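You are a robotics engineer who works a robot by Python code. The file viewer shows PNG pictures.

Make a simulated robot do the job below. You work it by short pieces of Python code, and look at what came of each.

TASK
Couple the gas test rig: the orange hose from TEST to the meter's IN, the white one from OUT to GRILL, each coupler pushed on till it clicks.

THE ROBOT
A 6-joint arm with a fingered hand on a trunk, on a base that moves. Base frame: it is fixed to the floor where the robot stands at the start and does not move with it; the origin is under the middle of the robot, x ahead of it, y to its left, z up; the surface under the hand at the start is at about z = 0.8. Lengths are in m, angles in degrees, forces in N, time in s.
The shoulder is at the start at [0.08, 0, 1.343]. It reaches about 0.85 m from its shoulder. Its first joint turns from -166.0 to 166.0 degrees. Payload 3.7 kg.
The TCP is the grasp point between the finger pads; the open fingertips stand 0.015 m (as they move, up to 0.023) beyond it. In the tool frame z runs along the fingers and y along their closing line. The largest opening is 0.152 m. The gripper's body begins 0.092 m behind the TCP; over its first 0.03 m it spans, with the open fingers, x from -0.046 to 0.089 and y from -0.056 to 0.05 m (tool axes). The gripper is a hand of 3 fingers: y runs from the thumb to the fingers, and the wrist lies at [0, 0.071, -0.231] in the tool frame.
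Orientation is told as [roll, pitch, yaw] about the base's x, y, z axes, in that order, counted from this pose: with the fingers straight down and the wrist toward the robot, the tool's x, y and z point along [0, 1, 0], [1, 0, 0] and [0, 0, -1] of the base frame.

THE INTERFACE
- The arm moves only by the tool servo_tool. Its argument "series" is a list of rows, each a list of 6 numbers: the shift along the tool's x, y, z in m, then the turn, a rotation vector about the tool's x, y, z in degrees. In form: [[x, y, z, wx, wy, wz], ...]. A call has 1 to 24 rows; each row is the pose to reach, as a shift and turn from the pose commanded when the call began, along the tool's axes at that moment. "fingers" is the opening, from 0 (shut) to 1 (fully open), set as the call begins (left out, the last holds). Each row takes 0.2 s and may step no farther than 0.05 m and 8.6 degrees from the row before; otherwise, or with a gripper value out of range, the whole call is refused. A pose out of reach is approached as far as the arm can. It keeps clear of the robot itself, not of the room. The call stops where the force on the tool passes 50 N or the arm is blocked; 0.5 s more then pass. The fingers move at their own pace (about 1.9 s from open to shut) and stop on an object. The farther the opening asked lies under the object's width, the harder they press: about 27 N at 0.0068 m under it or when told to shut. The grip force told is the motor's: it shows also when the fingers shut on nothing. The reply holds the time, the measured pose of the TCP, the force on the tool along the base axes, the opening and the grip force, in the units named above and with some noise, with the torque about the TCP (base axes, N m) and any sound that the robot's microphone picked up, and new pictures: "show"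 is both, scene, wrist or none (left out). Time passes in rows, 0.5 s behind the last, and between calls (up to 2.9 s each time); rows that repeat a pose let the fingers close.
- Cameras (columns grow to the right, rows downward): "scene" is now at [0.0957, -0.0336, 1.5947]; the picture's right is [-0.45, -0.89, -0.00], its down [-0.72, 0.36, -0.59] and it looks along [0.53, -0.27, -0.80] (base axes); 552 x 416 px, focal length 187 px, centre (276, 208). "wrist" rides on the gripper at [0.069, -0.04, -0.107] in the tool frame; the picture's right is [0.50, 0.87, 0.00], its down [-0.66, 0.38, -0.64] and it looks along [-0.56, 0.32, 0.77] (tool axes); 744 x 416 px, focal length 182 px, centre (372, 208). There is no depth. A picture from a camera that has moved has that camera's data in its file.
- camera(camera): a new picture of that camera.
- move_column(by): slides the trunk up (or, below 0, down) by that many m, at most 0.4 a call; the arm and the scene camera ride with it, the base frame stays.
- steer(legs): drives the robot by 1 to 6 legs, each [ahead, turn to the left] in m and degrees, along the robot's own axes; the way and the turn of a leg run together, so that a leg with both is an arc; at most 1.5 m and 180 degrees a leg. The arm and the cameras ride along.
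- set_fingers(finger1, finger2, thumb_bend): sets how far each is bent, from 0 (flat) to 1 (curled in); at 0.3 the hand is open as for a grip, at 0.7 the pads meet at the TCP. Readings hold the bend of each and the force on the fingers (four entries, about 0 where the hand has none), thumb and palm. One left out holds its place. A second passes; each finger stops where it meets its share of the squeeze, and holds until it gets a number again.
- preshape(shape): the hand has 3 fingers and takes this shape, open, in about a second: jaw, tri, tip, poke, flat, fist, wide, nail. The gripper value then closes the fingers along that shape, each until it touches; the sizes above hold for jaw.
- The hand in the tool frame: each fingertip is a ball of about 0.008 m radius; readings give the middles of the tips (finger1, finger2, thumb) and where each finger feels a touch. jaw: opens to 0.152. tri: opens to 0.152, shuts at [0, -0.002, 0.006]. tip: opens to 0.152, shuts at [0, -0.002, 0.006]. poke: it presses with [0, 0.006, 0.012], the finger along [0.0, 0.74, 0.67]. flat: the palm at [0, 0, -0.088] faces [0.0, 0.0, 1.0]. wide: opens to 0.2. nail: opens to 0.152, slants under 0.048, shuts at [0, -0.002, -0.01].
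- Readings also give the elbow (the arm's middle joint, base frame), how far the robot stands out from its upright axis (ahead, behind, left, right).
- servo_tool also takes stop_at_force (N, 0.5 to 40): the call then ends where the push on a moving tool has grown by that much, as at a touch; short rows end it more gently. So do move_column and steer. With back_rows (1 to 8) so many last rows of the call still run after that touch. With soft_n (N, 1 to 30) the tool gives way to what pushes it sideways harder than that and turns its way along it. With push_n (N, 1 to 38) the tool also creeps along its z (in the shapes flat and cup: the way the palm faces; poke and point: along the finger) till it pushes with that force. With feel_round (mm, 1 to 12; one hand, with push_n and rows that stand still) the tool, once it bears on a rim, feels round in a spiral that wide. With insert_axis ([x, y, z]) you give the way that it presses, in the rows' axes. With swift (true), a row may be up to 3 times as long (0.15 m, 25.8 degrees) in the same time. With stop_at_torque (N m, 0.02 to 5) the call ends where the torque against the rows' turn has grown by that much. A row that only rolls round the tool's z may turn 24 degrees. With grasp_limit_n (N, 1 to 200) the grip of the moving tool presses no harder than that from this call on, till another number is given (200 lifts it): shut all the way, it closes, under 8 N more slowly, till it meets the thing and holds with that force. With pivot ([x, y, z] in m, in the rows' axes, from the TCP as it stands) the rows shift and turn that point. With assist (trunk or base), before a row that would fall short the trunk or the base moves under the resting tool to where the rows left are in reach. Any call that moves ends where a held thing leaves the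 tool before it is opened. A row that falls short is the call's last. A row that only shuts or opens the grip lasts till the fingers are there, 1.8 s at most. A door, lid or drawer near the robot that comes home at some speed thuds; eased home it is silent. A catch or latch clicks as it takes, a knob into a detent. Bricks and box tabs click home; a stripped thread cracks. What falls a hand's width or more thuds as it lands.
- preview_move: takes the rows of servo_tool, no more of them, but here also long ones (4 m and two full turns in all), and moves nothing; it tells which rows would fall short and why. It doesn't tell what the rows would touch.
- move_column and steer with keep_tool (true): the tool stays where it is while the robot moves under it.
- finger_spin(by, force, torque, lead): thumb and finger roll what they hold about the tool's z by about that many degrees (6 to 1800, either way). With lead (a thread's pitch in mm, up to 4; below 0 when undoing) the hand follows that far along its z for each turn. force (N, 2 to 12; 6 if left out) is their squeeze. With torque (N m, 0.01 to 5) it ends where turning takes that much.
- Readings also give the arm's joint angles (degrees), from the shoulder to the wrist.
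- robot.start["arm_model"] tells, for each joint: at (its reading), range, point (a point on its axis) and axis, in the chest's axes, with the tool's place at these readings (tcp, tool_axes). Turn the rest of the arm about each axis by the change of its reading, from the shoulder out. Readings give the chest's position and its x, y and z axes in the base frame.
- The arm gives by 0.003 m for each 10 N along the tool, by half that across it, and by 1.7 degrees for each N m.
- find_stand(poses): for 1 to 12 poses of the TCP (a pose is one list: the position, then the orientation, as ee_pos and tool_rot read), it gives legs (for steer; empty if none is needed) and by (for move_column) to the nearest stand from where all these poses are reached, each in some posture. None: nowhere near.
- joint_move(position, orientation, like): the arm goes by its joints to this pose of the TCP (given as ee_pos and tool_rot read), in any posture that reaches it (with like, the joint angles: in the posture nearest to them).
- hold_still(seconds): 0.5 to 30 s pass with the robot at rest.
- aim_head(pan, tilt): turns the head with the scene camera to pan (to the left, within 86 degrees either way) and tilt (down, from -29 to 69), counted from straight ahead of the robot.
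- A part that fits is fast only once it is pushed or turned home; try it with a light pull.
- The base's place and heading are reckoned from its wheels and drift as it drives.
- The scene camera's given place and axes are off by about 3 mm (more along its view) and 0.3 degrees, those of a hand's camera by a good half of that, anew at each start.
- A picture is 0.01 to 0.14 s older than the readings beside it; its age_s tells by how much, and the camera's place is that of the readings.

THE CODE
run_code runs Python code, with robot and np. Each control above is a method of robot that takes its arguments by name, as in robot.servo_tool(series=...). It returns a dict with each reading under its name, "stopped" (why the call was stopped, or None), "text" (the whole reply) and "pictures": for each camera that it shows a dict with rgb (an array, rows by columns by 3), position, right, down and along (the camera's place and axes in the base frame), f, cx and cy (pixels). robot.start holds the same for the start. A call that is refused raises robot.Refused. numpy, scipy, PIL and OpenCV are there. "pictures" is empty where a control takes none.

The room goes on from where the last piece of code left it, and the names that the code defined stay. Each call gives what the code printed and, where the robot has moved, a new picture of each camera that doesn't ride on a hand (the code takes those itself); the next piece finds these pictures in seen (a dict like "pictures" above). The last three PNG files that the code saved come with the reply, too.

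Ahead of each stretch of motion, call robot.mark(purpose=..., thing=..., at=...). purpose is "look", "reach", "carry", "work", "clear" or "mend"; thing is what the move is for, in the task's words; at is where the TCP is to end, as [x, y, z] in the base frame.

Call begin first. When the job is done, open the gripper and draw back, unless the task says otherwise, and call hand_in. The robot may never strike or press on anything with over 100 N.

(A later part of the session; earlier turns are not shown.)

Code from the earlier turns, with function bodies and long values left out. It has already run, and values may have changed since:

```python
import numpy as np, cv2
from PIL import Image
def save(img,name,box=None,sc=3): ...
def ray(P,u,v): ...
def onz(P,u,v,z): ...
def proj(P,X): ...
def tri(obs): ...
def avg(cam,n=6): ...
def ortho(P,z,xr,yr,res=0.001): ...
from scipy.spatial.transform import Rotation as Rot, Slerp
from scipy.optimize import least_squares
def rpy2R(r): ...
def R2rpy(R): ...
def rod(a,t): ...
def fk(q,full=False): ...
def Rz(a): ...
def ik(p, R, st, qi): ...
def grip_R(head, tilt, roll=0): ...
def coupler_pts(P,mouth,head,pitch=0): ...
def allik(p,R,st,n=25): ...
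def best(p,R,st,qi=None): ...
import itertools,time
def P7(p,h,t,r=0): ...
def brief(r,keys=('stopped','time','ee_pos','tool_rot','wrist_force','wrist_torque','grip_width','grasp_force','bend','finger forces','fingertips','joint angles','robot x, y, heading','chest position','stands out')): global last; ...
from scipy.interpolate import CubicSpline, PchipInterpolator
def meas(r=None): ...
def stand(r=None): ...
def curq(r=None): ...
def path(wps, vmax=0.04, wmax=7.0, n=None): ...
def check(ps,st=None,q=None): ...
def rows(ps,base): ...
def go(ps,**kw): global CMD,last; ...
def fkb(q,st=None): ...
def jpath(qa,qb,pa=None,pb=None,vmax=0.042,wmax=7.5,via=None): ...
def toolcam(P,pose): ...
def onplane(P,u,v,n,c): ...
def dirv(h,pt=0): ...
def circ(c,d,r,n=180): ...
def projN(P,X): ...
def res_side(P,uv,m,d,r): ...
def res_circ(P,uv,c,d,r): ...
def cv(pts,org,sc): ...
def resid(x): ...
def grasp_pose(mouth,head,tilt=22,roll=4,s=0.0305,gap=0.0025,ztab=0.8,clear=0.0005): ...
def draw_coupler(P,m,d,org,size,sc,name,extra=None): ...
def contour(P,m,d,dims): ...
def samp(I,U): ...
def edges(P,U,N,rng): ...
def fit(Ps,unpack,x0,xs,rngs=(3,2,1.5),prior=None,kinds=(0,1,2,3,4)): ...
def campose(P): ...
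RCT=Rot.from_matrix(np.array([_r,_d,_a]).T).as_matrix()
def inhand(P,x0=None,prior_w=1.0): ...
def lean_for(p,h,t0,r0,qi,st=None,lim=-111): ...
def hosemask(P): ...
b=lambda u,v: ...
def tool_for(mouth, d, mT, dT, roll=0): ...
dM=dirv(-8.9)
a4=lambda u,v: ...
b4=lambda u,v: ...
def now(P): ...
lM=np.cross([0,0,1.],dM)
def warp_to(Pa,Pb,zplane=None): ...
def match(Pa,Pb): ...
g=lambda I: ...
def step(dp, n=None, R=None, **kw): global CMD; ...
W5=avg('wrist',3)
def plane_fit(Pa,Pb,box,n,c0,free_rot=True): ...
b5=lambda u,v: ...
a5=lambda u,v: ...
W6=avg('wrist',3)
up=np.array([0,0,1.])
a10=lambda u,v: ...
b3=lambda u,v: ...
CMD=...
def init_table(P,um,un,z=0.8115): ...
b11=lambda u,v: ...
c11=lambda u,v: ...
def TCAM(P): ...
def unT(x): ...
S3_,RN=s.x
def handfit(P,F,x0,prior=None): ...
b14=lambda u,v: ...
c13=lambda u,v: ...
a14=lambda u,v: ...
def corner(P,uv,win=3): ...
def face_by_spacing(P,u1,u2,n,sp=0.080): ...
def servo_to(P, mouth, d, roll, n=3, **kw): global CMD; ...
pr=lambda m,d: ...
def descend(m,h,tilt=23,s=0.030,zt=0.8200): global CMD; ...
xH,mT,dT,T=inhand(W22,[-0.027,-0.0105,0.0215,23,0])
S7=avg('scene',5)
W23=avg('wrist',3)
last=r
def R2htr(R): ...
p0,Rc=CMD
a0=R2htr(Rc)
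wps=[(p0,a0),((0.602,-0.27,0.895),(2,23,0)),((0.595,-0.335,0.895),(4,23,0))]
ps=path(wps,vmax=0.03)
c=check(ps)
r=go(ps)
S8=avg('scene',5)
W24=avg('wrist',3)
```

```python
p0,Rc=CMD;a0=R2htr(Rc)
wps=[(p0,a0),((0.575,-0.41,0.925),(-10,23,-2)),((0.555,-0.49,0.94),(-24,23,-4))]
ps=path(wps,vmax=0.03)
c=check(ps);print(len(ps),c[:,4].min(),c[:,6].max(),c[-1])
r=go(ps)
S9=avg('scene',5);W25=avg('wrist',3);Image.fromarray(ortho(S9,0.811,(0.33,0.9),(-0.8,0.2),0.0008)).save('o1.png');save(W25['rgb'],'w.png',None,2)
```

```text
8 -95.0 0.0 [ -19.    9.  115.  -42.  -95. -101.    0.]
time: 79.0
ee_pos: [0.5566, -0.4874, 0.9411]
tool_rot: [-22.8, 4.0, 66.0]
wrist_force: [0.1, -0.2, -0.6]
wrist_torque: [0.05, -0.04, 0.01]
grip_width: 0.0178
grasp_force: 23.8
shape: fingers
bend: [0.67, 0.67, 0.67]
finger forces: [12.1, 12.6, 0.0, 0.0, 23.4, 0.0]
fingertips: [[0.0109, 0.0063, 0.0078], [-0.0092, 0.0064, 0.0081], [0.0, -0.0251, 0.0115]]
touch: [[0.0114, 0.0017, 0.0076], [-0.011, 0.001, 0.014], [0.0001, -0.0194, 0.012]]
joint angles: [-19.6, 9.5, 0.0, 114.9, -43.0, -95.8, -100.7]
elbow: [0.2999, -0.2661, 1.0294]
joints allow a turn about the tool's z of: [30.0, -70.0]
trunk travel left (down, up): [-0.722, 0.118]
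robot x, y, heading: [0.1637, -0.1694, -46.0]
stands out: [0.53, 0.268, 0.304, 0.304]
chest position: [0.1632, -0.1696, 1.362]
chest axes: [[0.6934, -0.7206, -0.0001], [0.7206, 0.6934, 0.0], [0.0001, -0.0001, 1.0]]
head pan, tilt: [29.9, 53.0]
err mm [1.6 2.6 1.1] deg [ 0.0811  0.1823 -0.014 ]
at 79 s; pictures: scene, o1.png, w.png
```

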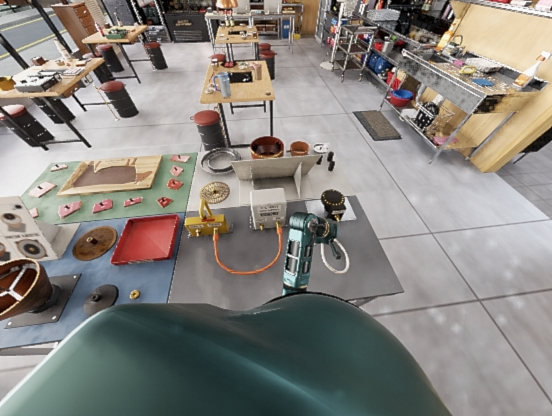

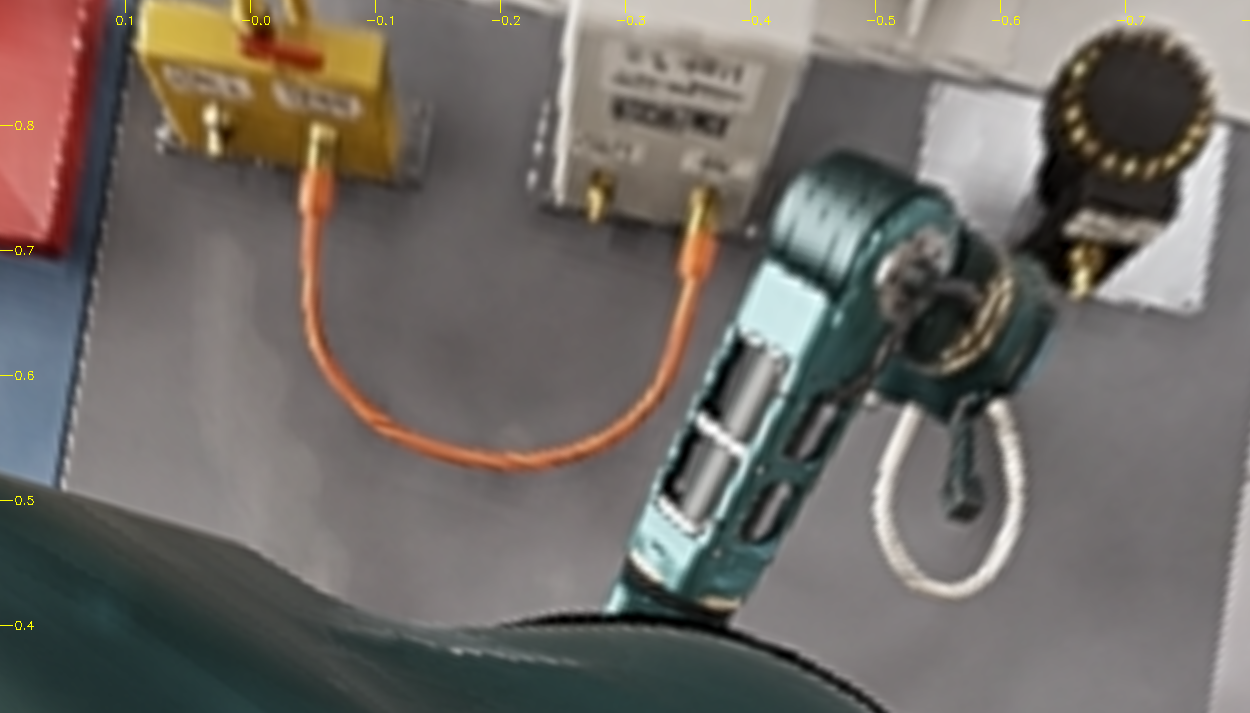

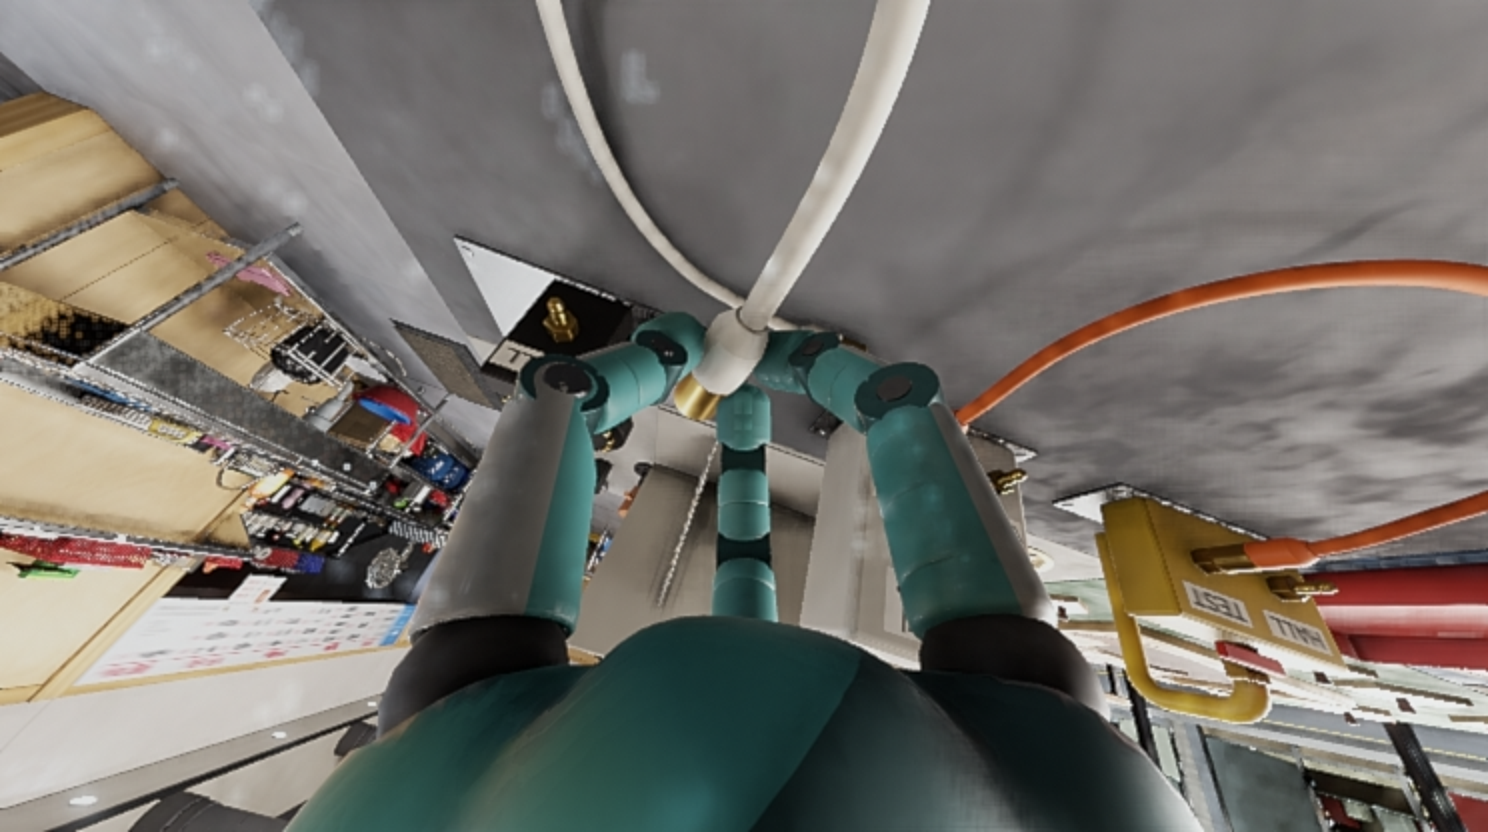

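```python
save(W25['rgb'],'a.png',(330,130,460,230),9)
for uv in [(550,10),(575,100),(615,180),(660,245),(700,280),(740,303),(785,323)]: print(onz(W25,uv[0]/2,uv[1]/2,0.808))
print('W24 neck',onz(W24,632/2,290/2,0.811),onz(W24,560/2,238/2,0.808))
```

```text
[ 0.5015 -0.6171  0.808 ]
[ 0.5334 -0.6161  0.808 ]
[ 0.5699 -0.6028  0.808 ]
[ 0.607  -0.5789  0.808 ]
[ 0.628  -0.5508  0.808 ]
[ 0.6401 -0.5196  0.808 ]
[ 0.6488 -0.4832  0.808 ]
W24 neck [ 0.6742 -0.387   0.811 ] [ 0.6695 -0.4305  0.808 ]
at 79 s; pictures: a.png
```

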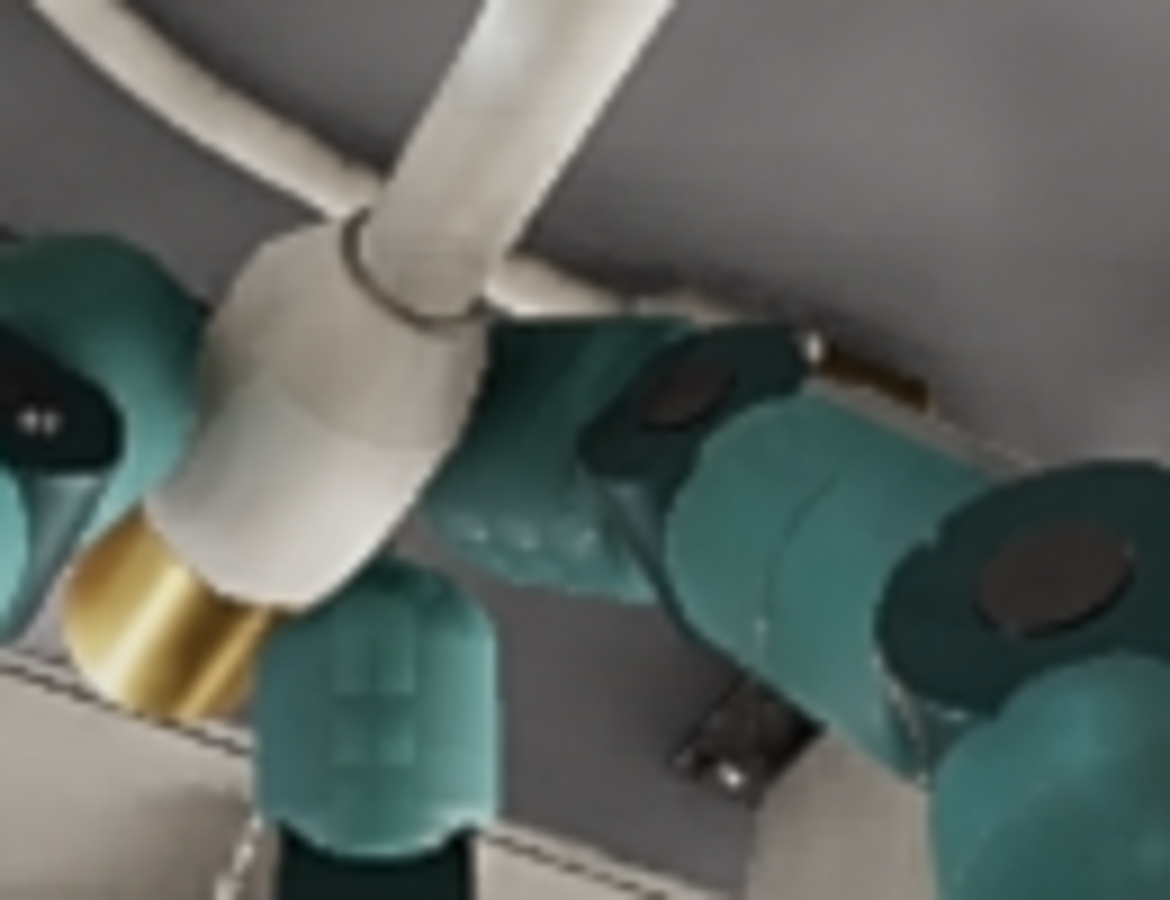

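```python
rest=np.array([(0.612,0.0638),(0.56,0.066),(0.505,0.05),(0.46,0.0),(0.437,-0.08),(0.45,-0.16),(0.49,-0.222),(0.55,-0.246),(0.61,-0.247)])
cs=np.r_[0,np.cumsum(np.linalg.norm(np.diff(rest,axis=0),axis=1))];sp_=CubicSpline(cs,rest,bc_type=((1,[-1,0.03]),(1,[1,0])))
tt=np.linspace(0,cs[-1],500);PP=sp_(tt);al=np.r_[0,np.cumsum(np.linalg.norm(np.diff(PP,axis=0),axis=1))];print('length',al[-1])
N=20;nodes=np.c_[sp_(np.interp(np.linspace(0,al[-1],N+1),al,tt)),np.full(N+1,0.8106)];ell=al[-1]/N
nodes=np.vstack([nodes,nodes[-1]+[0.012,0,0],nodes[-1]+[0.05,0,0]])   # two points on the free coupler
SEG=np.diff(nodes,axis=0);rad=np.r_[np.full(N,0.005),0.0106,0.0106]
def skew(v):
    K=np.zeros(v.shape[:-1]+(3,3));K[...,0,1]=-v[...,2];K[...,0,2]=v[...,1];K[...,1,0]=v[...,2];K[...,1,2]=-v[...,0];K[...,2,0]=-v[...,1];K[...,2,1]=v[...,0];return K
NJ=N+1
def chain(th,p0,Rb):
    Rs=Rot.from_rotvec(th).as_matrix();R=Rb;X=[p0];F=[]
    for i in range(N+2):
        if i<NJ: R=R@Rs[i]
        F.append(R);X.append(X[-1]+R@SEG[i])
    return np.array(X),np.array(F)
TAN=SEG[:NJ]/np.linalg.norm(SEG[:NJ],axis=1)[:,None]
mask=(np.arange(NJ)[None,:]<=np.arange(N+2)[:,None]).astype(float)
def simulate(poses,par,state=None):
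    EI,wc,mu,gj=par;w=np.r_[np.full(N,ell*1.0),wc/2,wc/2]
    K=np.zeros((3*NJ,3*NJ))
    for i in range(NJ): K[3*i:3*i+3,3*i:3*i+3]=EI/ell*(2 if i in(0,N) else 1)*(np.eye(3)+(gj-1)*np.outer(TAN[i],TAN[i]))
    th,Xp,Fp=state if state else (np.zeros((NJ,3)),None,None);out=[]
    for p0,Rb in poses:
        if Xp is None: Xp,Fp=chain(th,p0,Rb)
        Nn=None
        for it in range(25):
            X,F=chain(th,p0,Rb);P=X[1:]
            Jw=mask[:,:,None,None]*F[None,:NJ]
            J=(-skew(P[:,None]-X[None,:NJ])@Jw).transpose(0,2,1,3).reshape(N+2,3,-1);Jw=Jw.transpose(0,2,1,3).reshape(N+2,3,-1)
            pen=0.8+rad-P[:,2];kc=100.;sm=0.0004;nf=kc*sm*np.logaddexp(0,pen/sm);dn=kc/(1+np.exp(np.clip(-pen/sm,-50,50)))
            Nn=np.minimum(nf,w*2+0.02) if Nn is None else 0.6*Nn+0.4*np.minimum(nf,0.6)
            if it==0: Nn=np.minimum(kc*sm*np.logaddexp(0,(0.8+rad-Xp[1:,2])/sm),0.6)
            dw=Rot.from_matrix(F@Fp.transpose(0,2,1)).as_rotvec();rv=np.c_[0*rad,0*rad,-rad]
            sl=(P-Xp[1:]+np.cross(dw,rv))[:,:2];Js=(J-skew(rv)@Jw)[:,:2]
            cf=mu*Nn/np.sqrt((sl**2).sum(1)+0.0003**2)
            gr=K@th.ravel()+(w-nf)@J[:,2]+np.einsum('n,ni,nij->j',cf,sl,Js)
            H=K*1.3+(J[:,2].T*(dn+2))@J[:,2]+np.einsum('n,nij,nik->jk',cf,Js,Js,optimize=True)
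            d=-np.linalg.solve(H,gr);mx=np.abs(J@d).max();d*=min(1,0.01/mx)
            th=(Rot.from_rotvec(th)*Rot.from_rotvec(d.reshape(-1,3))).as_rotvec()
            if mx<1e-4 and it>4: break
        Xp,Fp=chain(th,p0,Rb);out.append(Xp)
    return out,(th,Xp,Fp)
RG0=grip_R(-1.5,23,0);PG0=np.array([0.6323,0.0788,0.8213])
def handposes(wps,v=0.012):
    return [(p+R@RG0.T@(nodes[0]-PG0),R@RG0.T) for p,R in path(wps,vmax=v,wmax=3)]
H1=handposes([(PG0,(-1.5,23,0)),((0.633,0.072,0.857),(-1.5,23,2)),((0.634,0.02,0.892),(0,24,8)),((0.625,-0.08,0.897),(0,24,7)),((0.614,-0.20,0.891),(0,25,0))])
H2=handposes([((0.614,-0.20,0.891),(0,25,0)),((0.597,-0.337,0.894),(4,25,0))])
H3=handposes([((0.597,-0.337,0.894),(4,25,0)),((0.575,-0.41,0.925),(-10,25,-2)),((0.5566,-0.4874,0.941),(-24,26,-4))])
def rep(X):
    d=X[-1]-X[-3];return 'mouth %s head %.0f rightmost y %.3f min x %.3f'%(X[-1].round(3),np.degrees(np.arctan2(d[1],d[0])),X[:,1].min(),X[:,0].min())
def replay(par):
    s=None;res=[]
    for H in ([H1[0]]*3+H1,H2,H3):
        o,s=simulate(H,par,s);res.append(o[-1])
    return res,s
print('seen: (0.685,-0.29) 62 -0.425 | (0.68,-0.335) 83 -0.525 | (0.66,-0.41) 80 -0.617')
t=time.time()
for par in [(0.004,0.3,0.8,0.7),(0.008,0.3,0.8,0.7),(0.015,0.3,0.8,0.7)]:
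    res,s=replay(par);print(par);[print('   ',rep(X)) for X in res]
print(time.time()-t)
```

```text
length 0.5436941861553379
seen: (0.685,-0.29) 62 -0.425 | (0.68,-0.335) 83 -0.525 | (0.66,-0.41) 80 -0.617
(0.004, 0.3, 0.8, 0.7)
    mouth [ 0.646 -0.225  0.81 ] head 48 rightmost y -0.340 min x 0.395
    mouth [ 0.629 -0.224  0.81 ] head 74 rightmost y -0.439 min x 0.407
    mouth [ 0.63  -0.226  0.81 ] head 75 rightmost y -0.494 min x 0.395
(0.008, 0.3, 0.8, 0.7)
    mouth [ 0.638 -0.226  0.81 ] head 68 rightmost y -0.382 min x 0.417
    mouth [ 0.619 -0.248  0.81 ] head 100 rightmost y -0.490 min x 0.452
    mouth [ 0.619 -0.252  0.81 ] head 101 rightmost y -0.529 min x 0.429
(0.015, 0.3, 0.8, 0.7)
    mouth [ 0.652 -0.252  0.81 ] head 70 rightmost y -0.408 min x 0.432
    mouth [ 0.655 -0.3    0.81 ] head 94 rightmost y -0.516 min x 0.459
    mouth [ 0.645 -0.378  0.811] head 87 rightmost y -0.592 min x 0.416
3.51819109916687
at 79 s; pictures: none, as the robot has not moved
```

```python
obs_=np.array([(0.685,-0.29,62,-0.425),(0.68,-0.335,83,-0.525),(0.66,-0.41,80,-0.617)])
def feat(X):
    d=X[-1]-X[-3];return [X[-1,0],X[-1,1],np.degrees(np.arctan2(d[1],d[0])),X[:,1].min()]
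scores=[]
for EI in (0.015,0.02,0.027):
  for wc in (0.2,0.35,0.55):
    for mu in (0.5,0.8):
        res,s=replay((EI,wc,mu,0.7));e=(np.array([feat(X) for X in res])-obs_)/[0.02,0.015,8,0.015];scores.append(((e**2).sum(),(EI,wc,mu,0.7),res,s))
scores.sort(key=lambda a:a[0])
for sc in scores[:3]: print(round(sc[0],1),sc[1]);[print('   ',rep(X)) for X in sc[2]]
cur=((0.5566,-0.4874,0.941),(-24,26,-4))
endw=[((0.61,-0.30,0.90),(-10,23,0)),((0.645,-0.258,0.868),(-9,23,0)),((0.69,-0.266,0.866),(-9,23,0))]
cands={'direct':[cur]+endw,
'right':[cur,((0.54,-0.60,0.95),(-28,23,-4)),((0.56,-0.48,0.92),(-20,23,-2))]+endw,
'back':[cur,((0.47,-0.52,0.95),(-45,23,-4)),((0.50,-0.42,0.92),(-30,23,-2))]+endw,
'up':[cur,((0.55,-0.50,1.06),(-24,23,0)),((0.57,-0.42,1.02),(-18,23,0))]+endw,
'up2':[cur,((0.53,-0.52,1.03),(-30,23,0)),((0.55,-0.43,0.99),(-22,23,0))]+endw,
'backup':[cur,((0.49,-0.51,1.00),(-40,23,0)),((0.52,-0.42,0.97),(-28,23,0))]+endw,
'backleft':[cur,((0.49,-0.45,0.97),(-40,23,0)),((0.52,-0.36,0.94),(-30,23,0))]+endw}
for k,wp in cands.items():
    for sc in scores[:2]:
        o,s=simulate(handposes(wp),sc[1],sc[3]);print(k,rep(o[-1]),'| min x on way %.3f'%min(X[:,0].min() for X in o))
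```

```text
8.6 (0.015, 0.2, 0.8, 0.7)
    mouth [ 0.675 -0.295  0.811] head 57 rightmost y -0.423 min x 0.432
    mouth [ 0.685 -0.355  0.811] head 78 rightmost y -0.537 min x 0.452
    mouth [ 0.664 -0.44   0.812] head 73 rightmost y -0.616 min x 0.408
13.9 (0.02, 0.35, 0.8, 0.7)
    mouth [ 0.666 -0.269  0.81 ] head 66 rightmost y -0.417 min x 0.437
    mouth [ 0.675 -0.322  0.81 ] head 88 rightmost y -0.526 min x 0.460
    mouth [ 0.661 -0.452  0.811] head 71 rightmost y -0.622 min x 0.405
19.0 (0.015, 0.55, 0.5, 0.7)
    mouth [ 0.662 -0.257  0.809] head 72 rightmost y -0.415 min x 0.441
    mouth [ 0.668 -0.297  0.809] head 95 rightmost y -0.516 min x 0.466
    mouth [ 0.654 -0.422  0.809] head 77 rightmost y -0.610 min x 0.409
direct mouth [ 0.709 -0.514  0.81 ] head 15 rightmost y -0.542 min x 0.480 | min x on way 0.407
direct mouth [ 0.692 -0.508  0.81 ] head 15 rightmost y -0.535 min x 0.469 | min x on way 0.404
right mouth [ 0.674 -0.612  0.81 ] head -12 rightmost y -0.612 min x 0.480 | min x on way 0.382
right mouth [ 0.659 -0.607  0.81 ] head -12 rightmost y -0.607 min x 0.471 | min x on way 0.378
back mouth [ 0.573 -0.645  0.81 ] head -33 rightmost y -0.645 min x 0.436 | min x on way 0.302
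back mouth [ 0.571 -0.636  0.81 ] head -31 rightmost y -0.636 min x 0.431 | min x on way 0.298
up mouth [ 0.652 -0.6    0.81 ] head -11 rightmost y -0.600 min x 0.465 | min x on way 0.383
up mouth [ 0.648 -0.578  0.81 ] head -7 rightmost y -0.578 min x 0.456 | min x on way 0.380
up2 mouth [ 0.646 -0.61   0.81 ] head -14 rightmost y -0.610 min x 0.464 | min x on way 0.367
up2 mouth [ 0.642 -0.593  0.81 ] head -11 rightmost y -0.593 min x 0.457 | min x on way 0.364
backup mouth [ 0.6   -0.628  0.81 ] head -24 rightmost y -0.628 min x 0.444 | min x on way 0.326
backup mouth [ 0.596 -0.616  0.81 ] head -23 rightmost y -0.616 min x 0.438 | min x on way 0.323
backleft mouth [ 0.58  -0.611  0.81 ] head -24 rightmost y -0.611 min x 0.427 | min x on way 0.319
backleft mouth [ 0.578 -0.602  0.809] head -22 rightmost y -0.602 min x 0.424 | min x on way 0.317
at 79 s; pictures: none, as the robot has not moved
```

```python
cands={'a':[cur,((0.52,-0.43,0.95),(-30,23,-2)),((0.55,-0.34,0.925),(-22,23,0))]+endw,
'b':[cur,((0.51,-0.42,0.945),(-33,23,-2)),((0.53,-0.33,0.92),(-26,23,0)),((0.59,-0.275,0.90),(-14,23,0))]+endw[1:],
'c':[cur,((0.53,-0.41,0.935),(-27,23,-2)),((0.55,-0.32,0.915),(-22,23,0)),((0.595,-0.272,0.895),(-13,23,0))]+endw[1:]}
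for k,wp in cands.items():
    for sc in scores[:3]:
        o,s=simulate(handposes(wp),sc[1],sc[3]);print(k,rep(o[-1]),'| min x on way %.3f'%min(X[:,0].min() for X in o))
    c=check(path(wp[:-1],vmax=0.03));print('  q6',c[:,4].min(),c[:,6].max(),c[:,1].min())
xH,mT,dT,T=inhand(W25,xH);print('grip point',mT+dT*(-mT[0]/dT[0]), 's',mT[0]/dT[0])
draw_coupler(T,mT,dT,(310,140),(100,90),9,'a.png',extra=[circ(mT-S3_*dT,dT,RN,40)])
```

```text
a mouth [ 0.636 -0.58   0.81 ] head -8 rightmost y -0.580 min x 0.450 | min x on way 0.356
a mouth [ 0.636 -0.566  0.809] head -5 rightmost y -0.566 min x 0.446 | min x on way 0.353
a mouth [ 0.657 -0.51   0.808] head 11 rightmost y -0.529 min x 0.449 | min x on way 0.361
  q6 -110.0 0.0 0.0
b mouth [ 0.605 -0.587  0.81 ] head -14 rightmost y -0.587 min x 0.434 | min x on way 0.341
b mouth [ 0.609 -0.575  0.809] head -11 rightmost y -0.575 min x 0.433 | min x on way 0.339
b mouth [ 0.641 -0.519  0.808] head 7 rightmost y -0.530 min x 0.440 | min x on way 0.349
  q6 -113.0 0.0 -2.0
c mouth [ 0.647 -0.562  0.81 ] head -3 rightmost y -0.562 min x 0.452 | min x on way 0.368
c mouth [ 0.648 -0.548  0.81 ] head 1 rightmost y -0.549 min x 0.450 | min x on way 0.366
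c mouth [ 0.665 -0.495  0.808] head 16 rightmost y -0.523 min x 0.451 | min x on way 0.371
  q6 -110.0 0.0 -1.0
fit [-0.0264 -0.0089  0.02   15.8997  2.9637] n 35 med 0.26
grip point [ 0.     -0.0103  0.0125] s 0.027482360552478744
at 79 s; pictures: a.png
```

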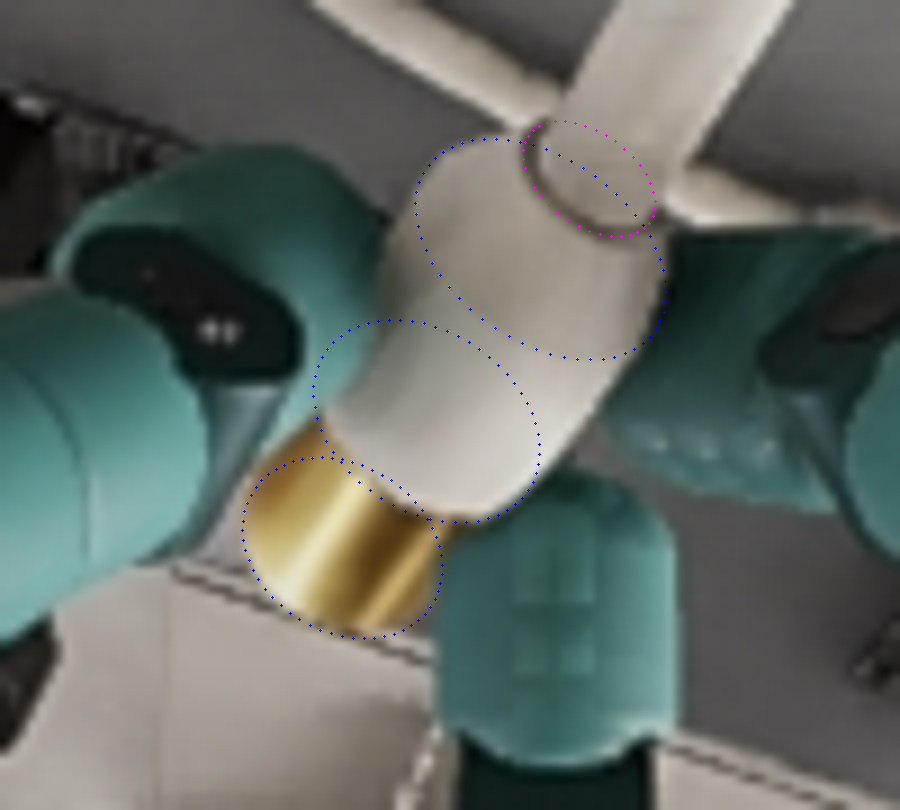

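```python
tipO=np.array([0.696,-0.2785,0.8538])
pp,Rp=tool_for(tipO-0.02*dM+0.001*up,dM,mT,dT,0);a1=R2htr(Rp);print(pp,a1)
p0,Rc=CMD;a0=R2htr(Rc)
wps=[(p0,a0),((0.517,-0.428,0.948),(-32,21,-2)),((0.543,-0.338,0.924),(-25,19,0)),((0.60,-0.282,0.895),(-14,17,0)),(pp,a1)]
ps=path(wps,vmax=0.03)
c=check(ps);print(len(ps),c[:,4].min(),c[:,6].max())
r=go(ps)
S10=avg('scene',5);W26=avg('wrist',4);Image.fromarray(ortho(S10,0.811,(0.33,0.9),(-0.8,0.2),0.0008)).save('o1.png')
xH,mT,dT,T=inhand(W26,xH);print('grip point',mT+dT*(-mT[0]/dT[0]), 's',mT[0]/dT[0])
draw_coupler(T,mT,dT,(295,140),(110,145),8,'a.png',extra=[circ(mT-S3_*dT,dT,RN,40)])
save(W26['rgb'],'w.png',None,2)
```

```text
[ 0.6478 -0.2604  0.8668] [-11.7502  15.9199   0.0005]
13 -115.0 0.0
time: 82.1
ee_pos: [0.6502, -0.2599, 0.8653]
tool_rot: [-15.8, 0.2, 78.1]
wrist_force: [-0.2, 0.9, 0.3]
wrist_torque: [-0.01, -0.05, 0.01]
grip_width: 0.0178
grasp_force: 24.2
shape: fingers
bend: [0.67, 0.67, 0.67]
finger forces: [11.8, 12.6, 0.1, 0.0, 23.4, 0.1]
fingertips: [[0.0109, 0.0063, 0.0078], [-0.0092, 0.0064, 0.0081], [0.0, -0.0251, 0.0115]]
touch: [[0.0106, 0.0009, 0.0079], [-0.0107, 0.0013, 0.0138], [0.0, -0.0196, 0.0117]]
joint angles: [-53.6, 16.1, 0.0, 90.8, -44.2, -103.3, -76.9]
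elbow: [0.3465, -0.2113, 1.0459]
joints allow a turn about the tool's z of: [20.0, -90.0]
trunk travel left (down, up): [-0.722, 0.118]
robot x, y, heading: [0.1637, -0.1694, -46.0]
stands out: [0.438, 0.268, 0.375, 0.304]
chest position: [0.1635, -0.1694, 1.362]
chest axes: [[0.6934, -0.7206, -0.0001], [0.7206, 0.6934, -0.0002], [0.0002, 0.0, 1.0]]
head pan, tilt: [29.9, 53.0]
err mm [ 2.3678  0.475  -1.511 ] deg [-0.1717  0.1584 -0.15  ]
fit [-0.0258 -0.009   0.0199 16.5591  3.0546] n 31 med 0.19
grip point [ 0.     -0.0104  0.0122] s 0.026952849412982836
at 82 s; pictures: scene, o1.png, a.png, w.png
```

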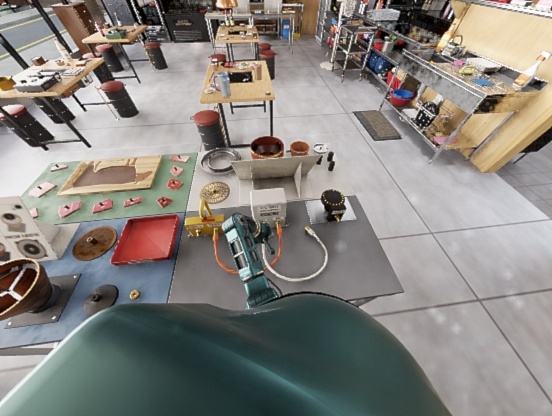

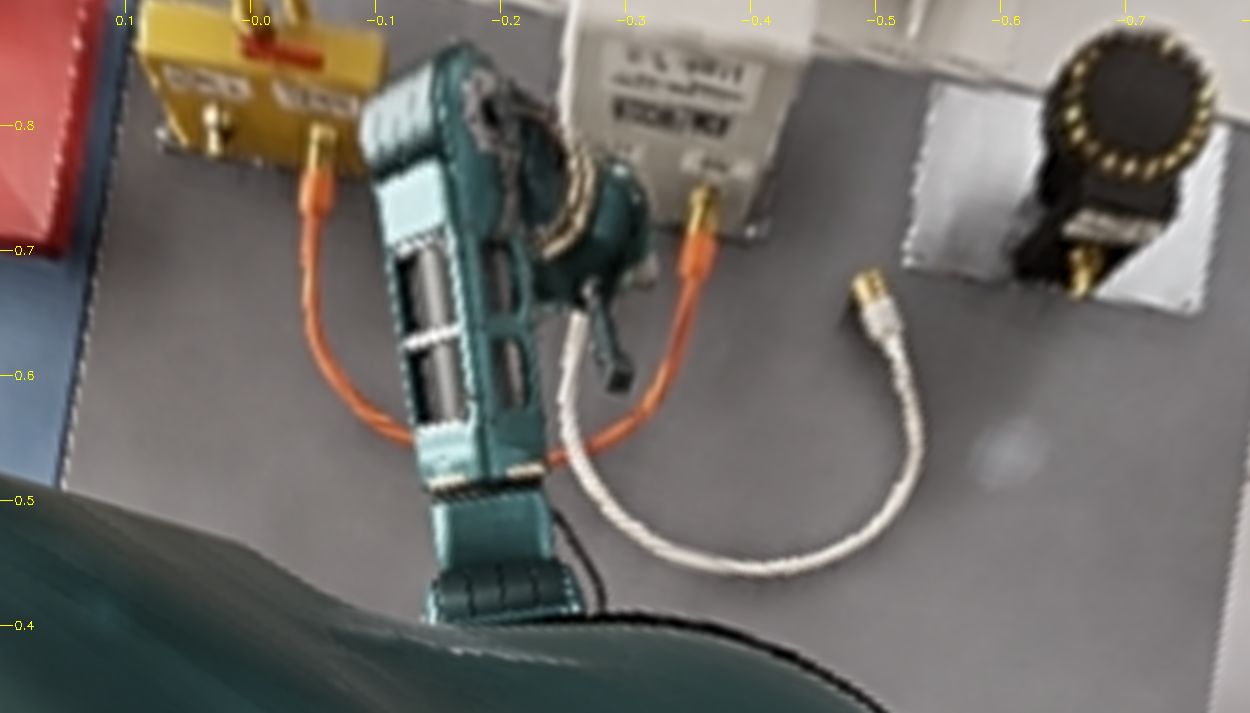

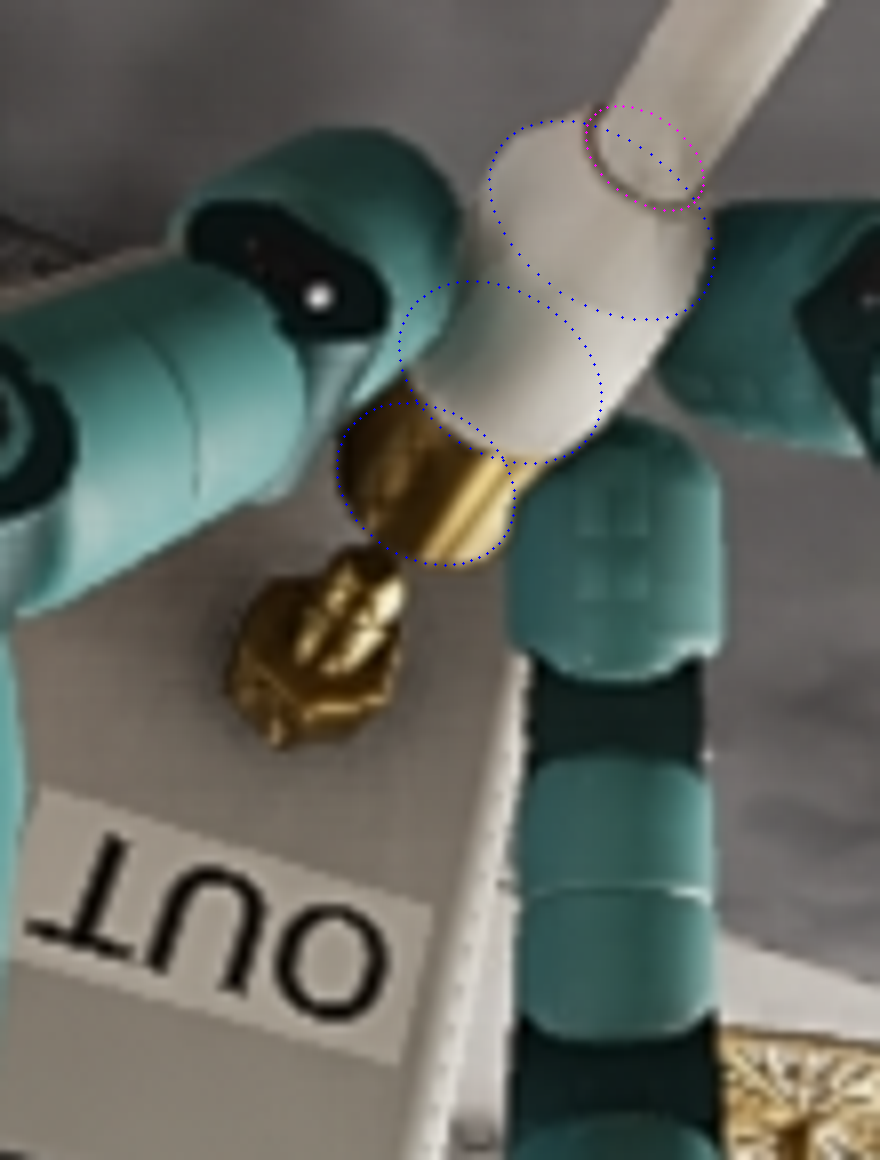

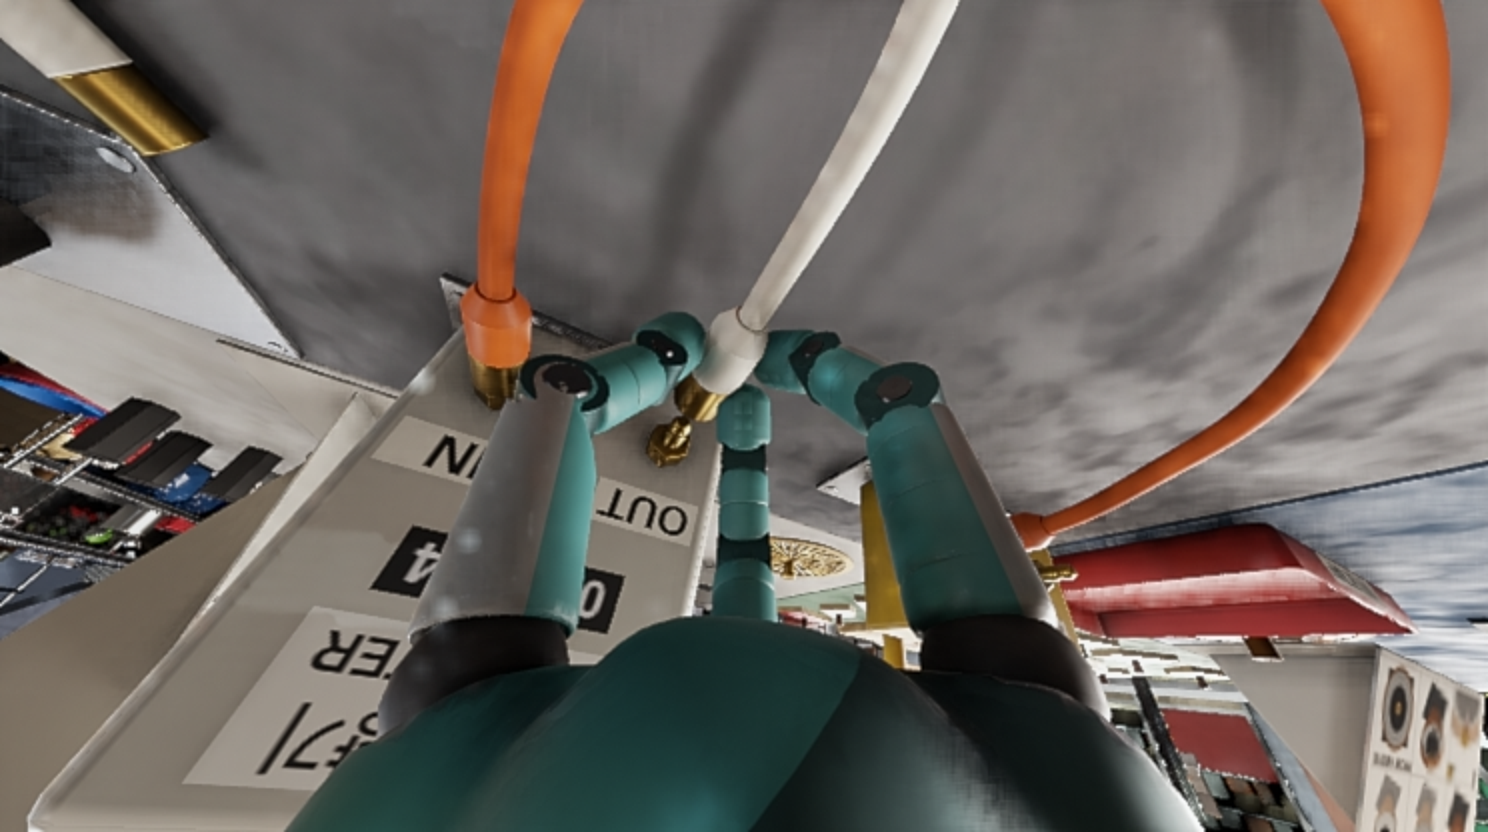

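```python
mo,dd=now(W26);print(mo,'head',np.degrees(np.arctan2(dd[1],dd[0])),'pitch',np.degrees(np.arcsin(dd[2])))
def rel(tp): return np.array([(tp-mo)@dM,(tp-mo)@lM,(tp-mo)[2]])
tp=onplane(W26,*a4(372,565),dM,0.7307);print(tp,rel(tp))
hv=onplane(W26,*a4(280,752),dM,0.7600);hv6=onplane(W6,*a4(293,765),dM,0.7600);hv5=onplane(W5,*b5(397,665),dM,0.7600);print('hex top',hv,hv6,hv5,(hv-hv5)@lM)
def labsize(P,cs,face): 
    X=[onplane(P,*corner(P,a4(*c)),dM,face) for c in cs];return np.linalg.norm(X[0]-X[1]),np.linalg.norm(X[1]-X[2]),X[1]
print(labsize(W26,[(42,788),(432,905),(398,1065)],0.76));print(labsize(W6,[(38,825),(473,922),(460,1097)],0.76));print(labsize(W5,[(33,833),(457,925),(440,1095)],0.76))
```

```text
[ 0.6804 -0.2745  0.8533] head -9.035575332849485 pitch -0.8613364485406984
[ 0.6961 -0.2777  0.8554] [ 0.0161 -0.0007  0.0022]
hex top [ 0.7251 -0.282   0.8676] [ 0.7127 -0.361   0.8662] [ 0.7126 -0.3621  0.8665] 0.08104364376134249
(np.float64(0.049804575728876595), np.float64(0.01997290901623715), array([ 0.7288, -0.2584,  0.8808]))
(np.float64(0.049869319242004925), np.float64(0.01990017570293059), array([ 0.7165, -0.3369,  0.8802]))
(np.float64(0.05050518851894369), np.float64(0.020630088171094324), array([ 0.7163, -0.3382,  0.88  ]))
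at 82 s; pictures: none, as the robot has not moved
```

```python
p0,Rc=CMD
robot.mark(purpose='work',thing='white hose coupler onto the meter OUT',at=(p0+0.036*dM+0.002*up).round(4).tolist())
offO=tp-labsize(W26,[(42,788),(432,905),(398,1065)],0.76)[2];LO=[onplane(W26,*corner(W26,a4(*c)),dM,0.76) for c in [(42,788),(432,905),(398,1065)]]
r=step(0.011*dM+0.0026*up-0.0007*lM,n=3)
W27=avg('wrist',4)
xH,mT,dT,T=inhand(W27,xH);print('grip point',mT+dT*(-mT[0]/dT[0]), 's',mT[0]/dT[0])
mo,dd=now(W27)
U=[corner(W27,corner(W27,proj(W27,X))) for X in LO];X=[onplane(W27,*u,dM,0.76) for u in U]
print(np.linalg.norm(X[0]-X[1]),np.linalg.norm(X[1]-X[2]),np.array(X)-LO)
tp2=tp+np.mean(np.array(X)-LO,0);print(mo,tp2,rel(tp2))
draw_coupler(W27,mo,dd,(295,140),(110,145),8,'a.png',extra=[np.array([proj_ for proj_ in X]),circ(tp2,dM,0.004,20)])
```

```text
time: 83.2
ee_pos: [0.6602, -0.2619, 0.8685]
tool_rot: [-15.9, 0.2, 78.1]
wrist_force: [-0.2, -0.4, -1.8]
wrist_torque: [0.02, -0.01, 0.01]
grip_width: 0.0178
grasp_force: 23.8
shape: fingers
bend: [0.67, 0.67, 0.67]
finger forces: [11.9, 12.3, 0.0, 0.0, 23.3, 0.0]
fingertips: [[0.0109, 0.0063, 0.0078], [-0.0092, 0.0064, 0.0081], [0.0, -0.0251, 0.0115]]
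touch: [[0.0114, 0.0009, 0.0075], [-0.0107, 0.0005, 0.0138], [-0.0002, -0.0193, 0.0121]]
joint angles: [-53.1, 17.7, 0.0, 89.3, -44.1, -103.0, -77.3]
elbow: [0.3547, -0.2128, 1.0482]
joints allow a turn about the tool's z of: [20.0, -90.0]
trunk travel left (down, up): [-0.722, 0.118]
robot x, y, heading: [0.1637, -0.1694, -46.0]
stands out: [0.446, 0.268, 0.38, 0.304]
chest position: [0.1634, -0.1694, 1.362]
chest axes: [[0.6934, -0.7206, -0.0001], [0.7206, 0.6934, -0.0002], [0.0002, 0.0001, 1.0]]
head pan, tilt: [29.9, 53.0]
err mm [ 1.6086  0.8684 -0.911 ] deg [-0.1922  0.0605 -0.1498]
fit [-0.0255 -0.0091  0.0195 16.6975  3.2215] n 32 med 0.26
grip point [ 0.     -0.0105  0.0118] s 0.026698217273203702
0.0497990654659296 0.019972951193567026 [[-0. -0. -0.]
 [-0. -0. -0.]
 [-0. -0. -0.]]
[ 0.6872 -0.2777  0.8568] [ 0.6961 -0.2777  0.8554] [ 0.0088  0.0014 -0.0014]
at 83 s; pictures: scene, a.png
```

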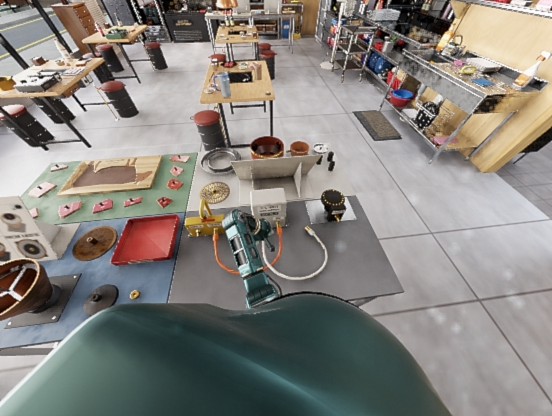

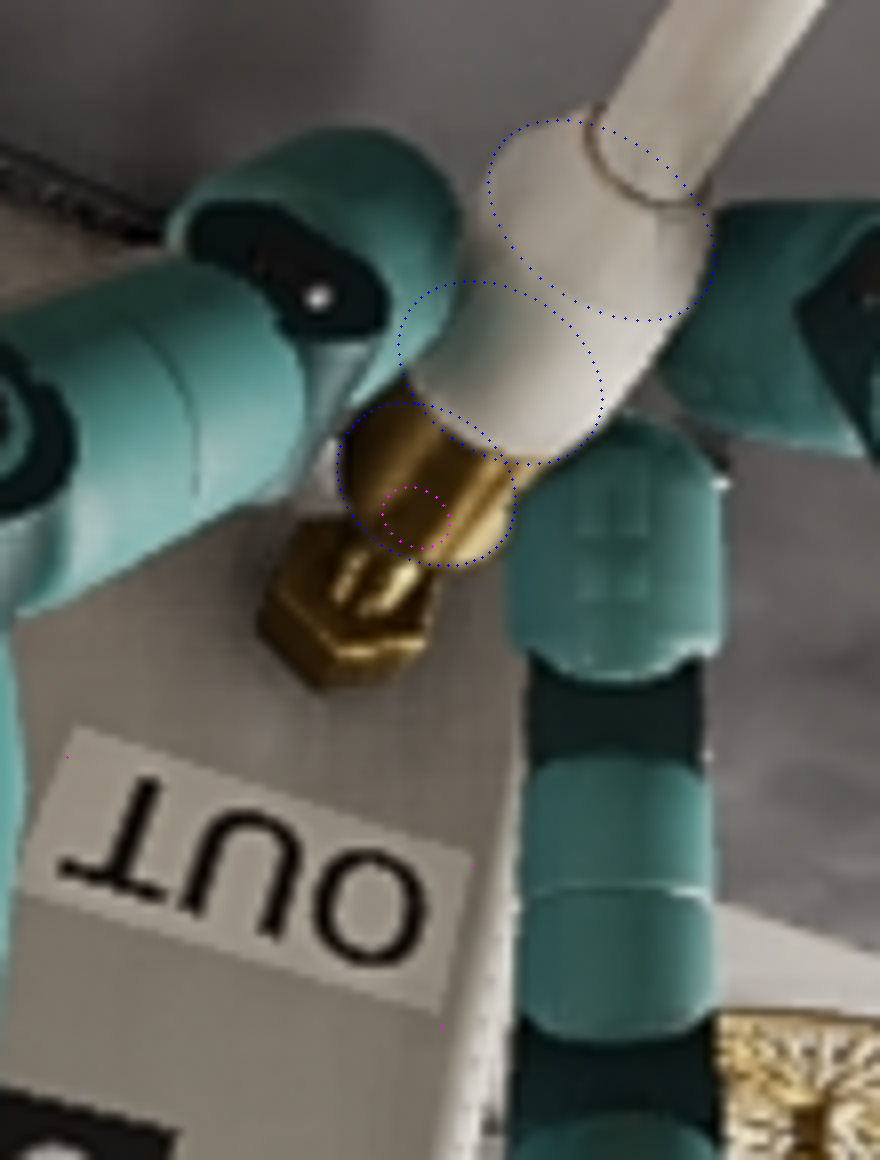

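```python
def locate(P,uvs,Xs,R=None):
    # camera place from known points, orientation from the tool reading
    Q=dict(P);R=meas()[1] if R is None else R;Rc=R@RCT;Q['right'],Q['down'],Q['along']=Rc.T
    def f(x):
        Q['position']=x;return (projN(Q,Xs)-uvs).ravel()
    s=least_squares(f,P['position'],x_scale=.001);Q['position']=s.x;print('cam shift',s.x-P['position'],'res',s.fun.round(2));return Q
Rr26=rpy2R([-15.8,0.2,78.1])
U27=np.array([corner(W27,a4(*c)) for c in [(75,725),(473,856),(438,1018),(15,878)]])
U26=np.array([corner(W26,a4(*c)) for c in [(42,788),(432,905),(398,1065)]])
c0=np.array(LO[1]);LAB=np.array([c0-0.05*lM,c0,c0+0.02*up,c0-0.05*lM+0.02*up])
Q26=locate(W26,U26,LAB[:3],Rr26);Q27=locate(W27,U27[:3],LAB[:3])
tp=onplane(Q26,*a4(372,565),dM,0.7307);print('tip',tp)
for Q in (Q26,Q27):
    mo,dd=now(Q);print(mo,rel(tp))
print(onplane(Q26,*a4(280,752),dM,0.76),onplane(Q27,*a4(322,693),dM,0.76))
draw_coupler(Q27,mo,dd,(295,140),(110,145),8,'a.png',extra=[LAB,circ(tp,dM,0.004,20),circ(tp+0.021*dM,dM,0.012,40)])
```

```text
cam shift [-0.0019 -0.0003 -0.0005] res [ 0.82 -1.52 -0.3   0.86 -0.55  0.73]
cam shift [-0.0007 -0.      0.001 ] res [-0.2   0.2   0.03  0.13  0.18 -0.32]
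tip [ 0.6961 -0.2778  0.854 ]
[ 0.6782 -0.2746  0.8533] [ 0.0182 -0.0004  0.0007]
[ 0.6868 -0.2775  0.8582] [ 0.0093  0.0011 -0.0042]
[ 0.7251 -0.2821  0.8665] [ 0.7251 -0.282   0.8663]
at 83 s; pictures: a.png
```

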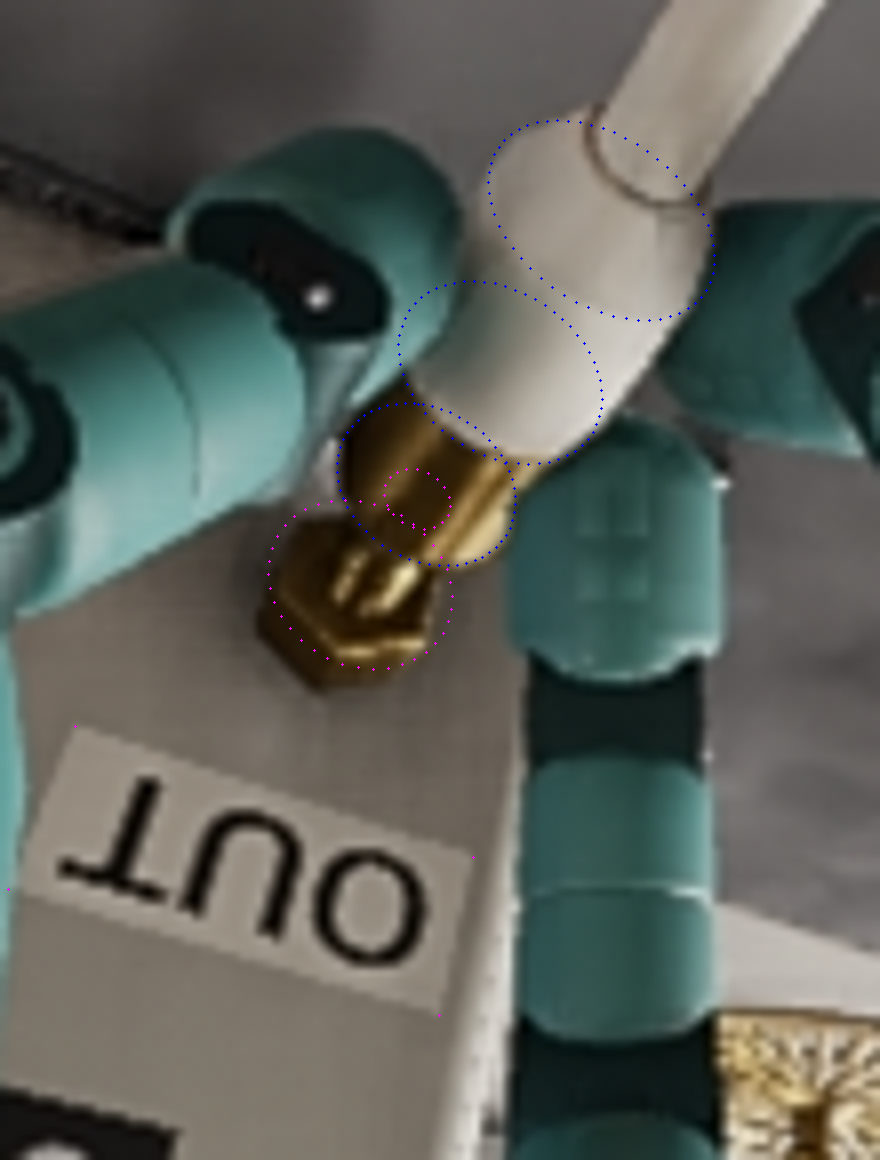

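```python
p0,Rc=CMD;sh=-0.0033*up+0.0012*lM
ps=[(p0+0.001*dM+0.6*sh,Rc),(p0+0.003*dM+sh,Rc)]+[(p0+s*dM+sh,Rc) for s in np.arange(0.005,0.0212,0.002)]
r=go(ps,stop_at_force=7)
W28=avg('wrist',3)
draw_coupler(TCAM(W28),mT,dT,(295,140),(110,145),8,'a.png',extra=[circ(mT-S3_*dT,dT,RN,40)])
p,R=meas();mo=p+R@mT;print(mo,mo@dM-0.7307,mo@lM,np.array(last['wrist_force'])@np.array([dM,lM,up]).T)
```

```text
time: 85.9
ee_pos: [0.6805, -0.2632, 0.8668]
tool_rot: [-15.6, 0.2, 78.0]
wrist_force: [-3.0, 1.1, -1.5]
wrist_torque: [0.08, 0.07, 0.0]
grip_width: 0.0179
grasp_force: 24.6
shape: fingers
bend: [0.67, 0.68, 0.67]
finger forces: [11.6, 14.7, 0.1, 0.1, 23.7, 0.0]
fingertips: [[0.0109, 0.0063, 0.0078], [-0.0092, 0.0064, 0.0081], [0.0, -0.0251, 0.0115]]
touch: [[0.0112, 0.0011, 0.0085], [-0.0107, 0.0018, 0.014], [-0.0002, -0.02, 0.0117]]
joint angles: [-52.4, 21.2, 0.0, 83.4, -43.6, -101.1, -76.2]
elbow: [0.3725, -0.2093, 1.0552]
joints allow a turn about the tool's z of: [30.0, -90.0]
trunk travel left (down, up): [-0.722, 0.118]
robot x, y, heading: [0.1637, -0.1694, -46.0]
stands out: [0.461, 0.268, 0.393, 0.304]
chest position: [0.1629, -0.1691, 1.3619]
chest axes: [[0.6933, -0.7206, 0.0003], [0.7206, 0.6933, 0.0], [-0.0002, 0.0002, 1.0]]
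head pan, tilt: [29.9, 53.0]
err mm [0.9758 1.6317 0.689 ] deg [-0.1304  0.3543 -0.2503]
[ 0.7078 -0.2783  0.855 ] 0.011614699943995332 -0.1654474247086604 [-3.1341  0.6226 -1.5   ]
at 86 s; pictures: scene, a.png
```

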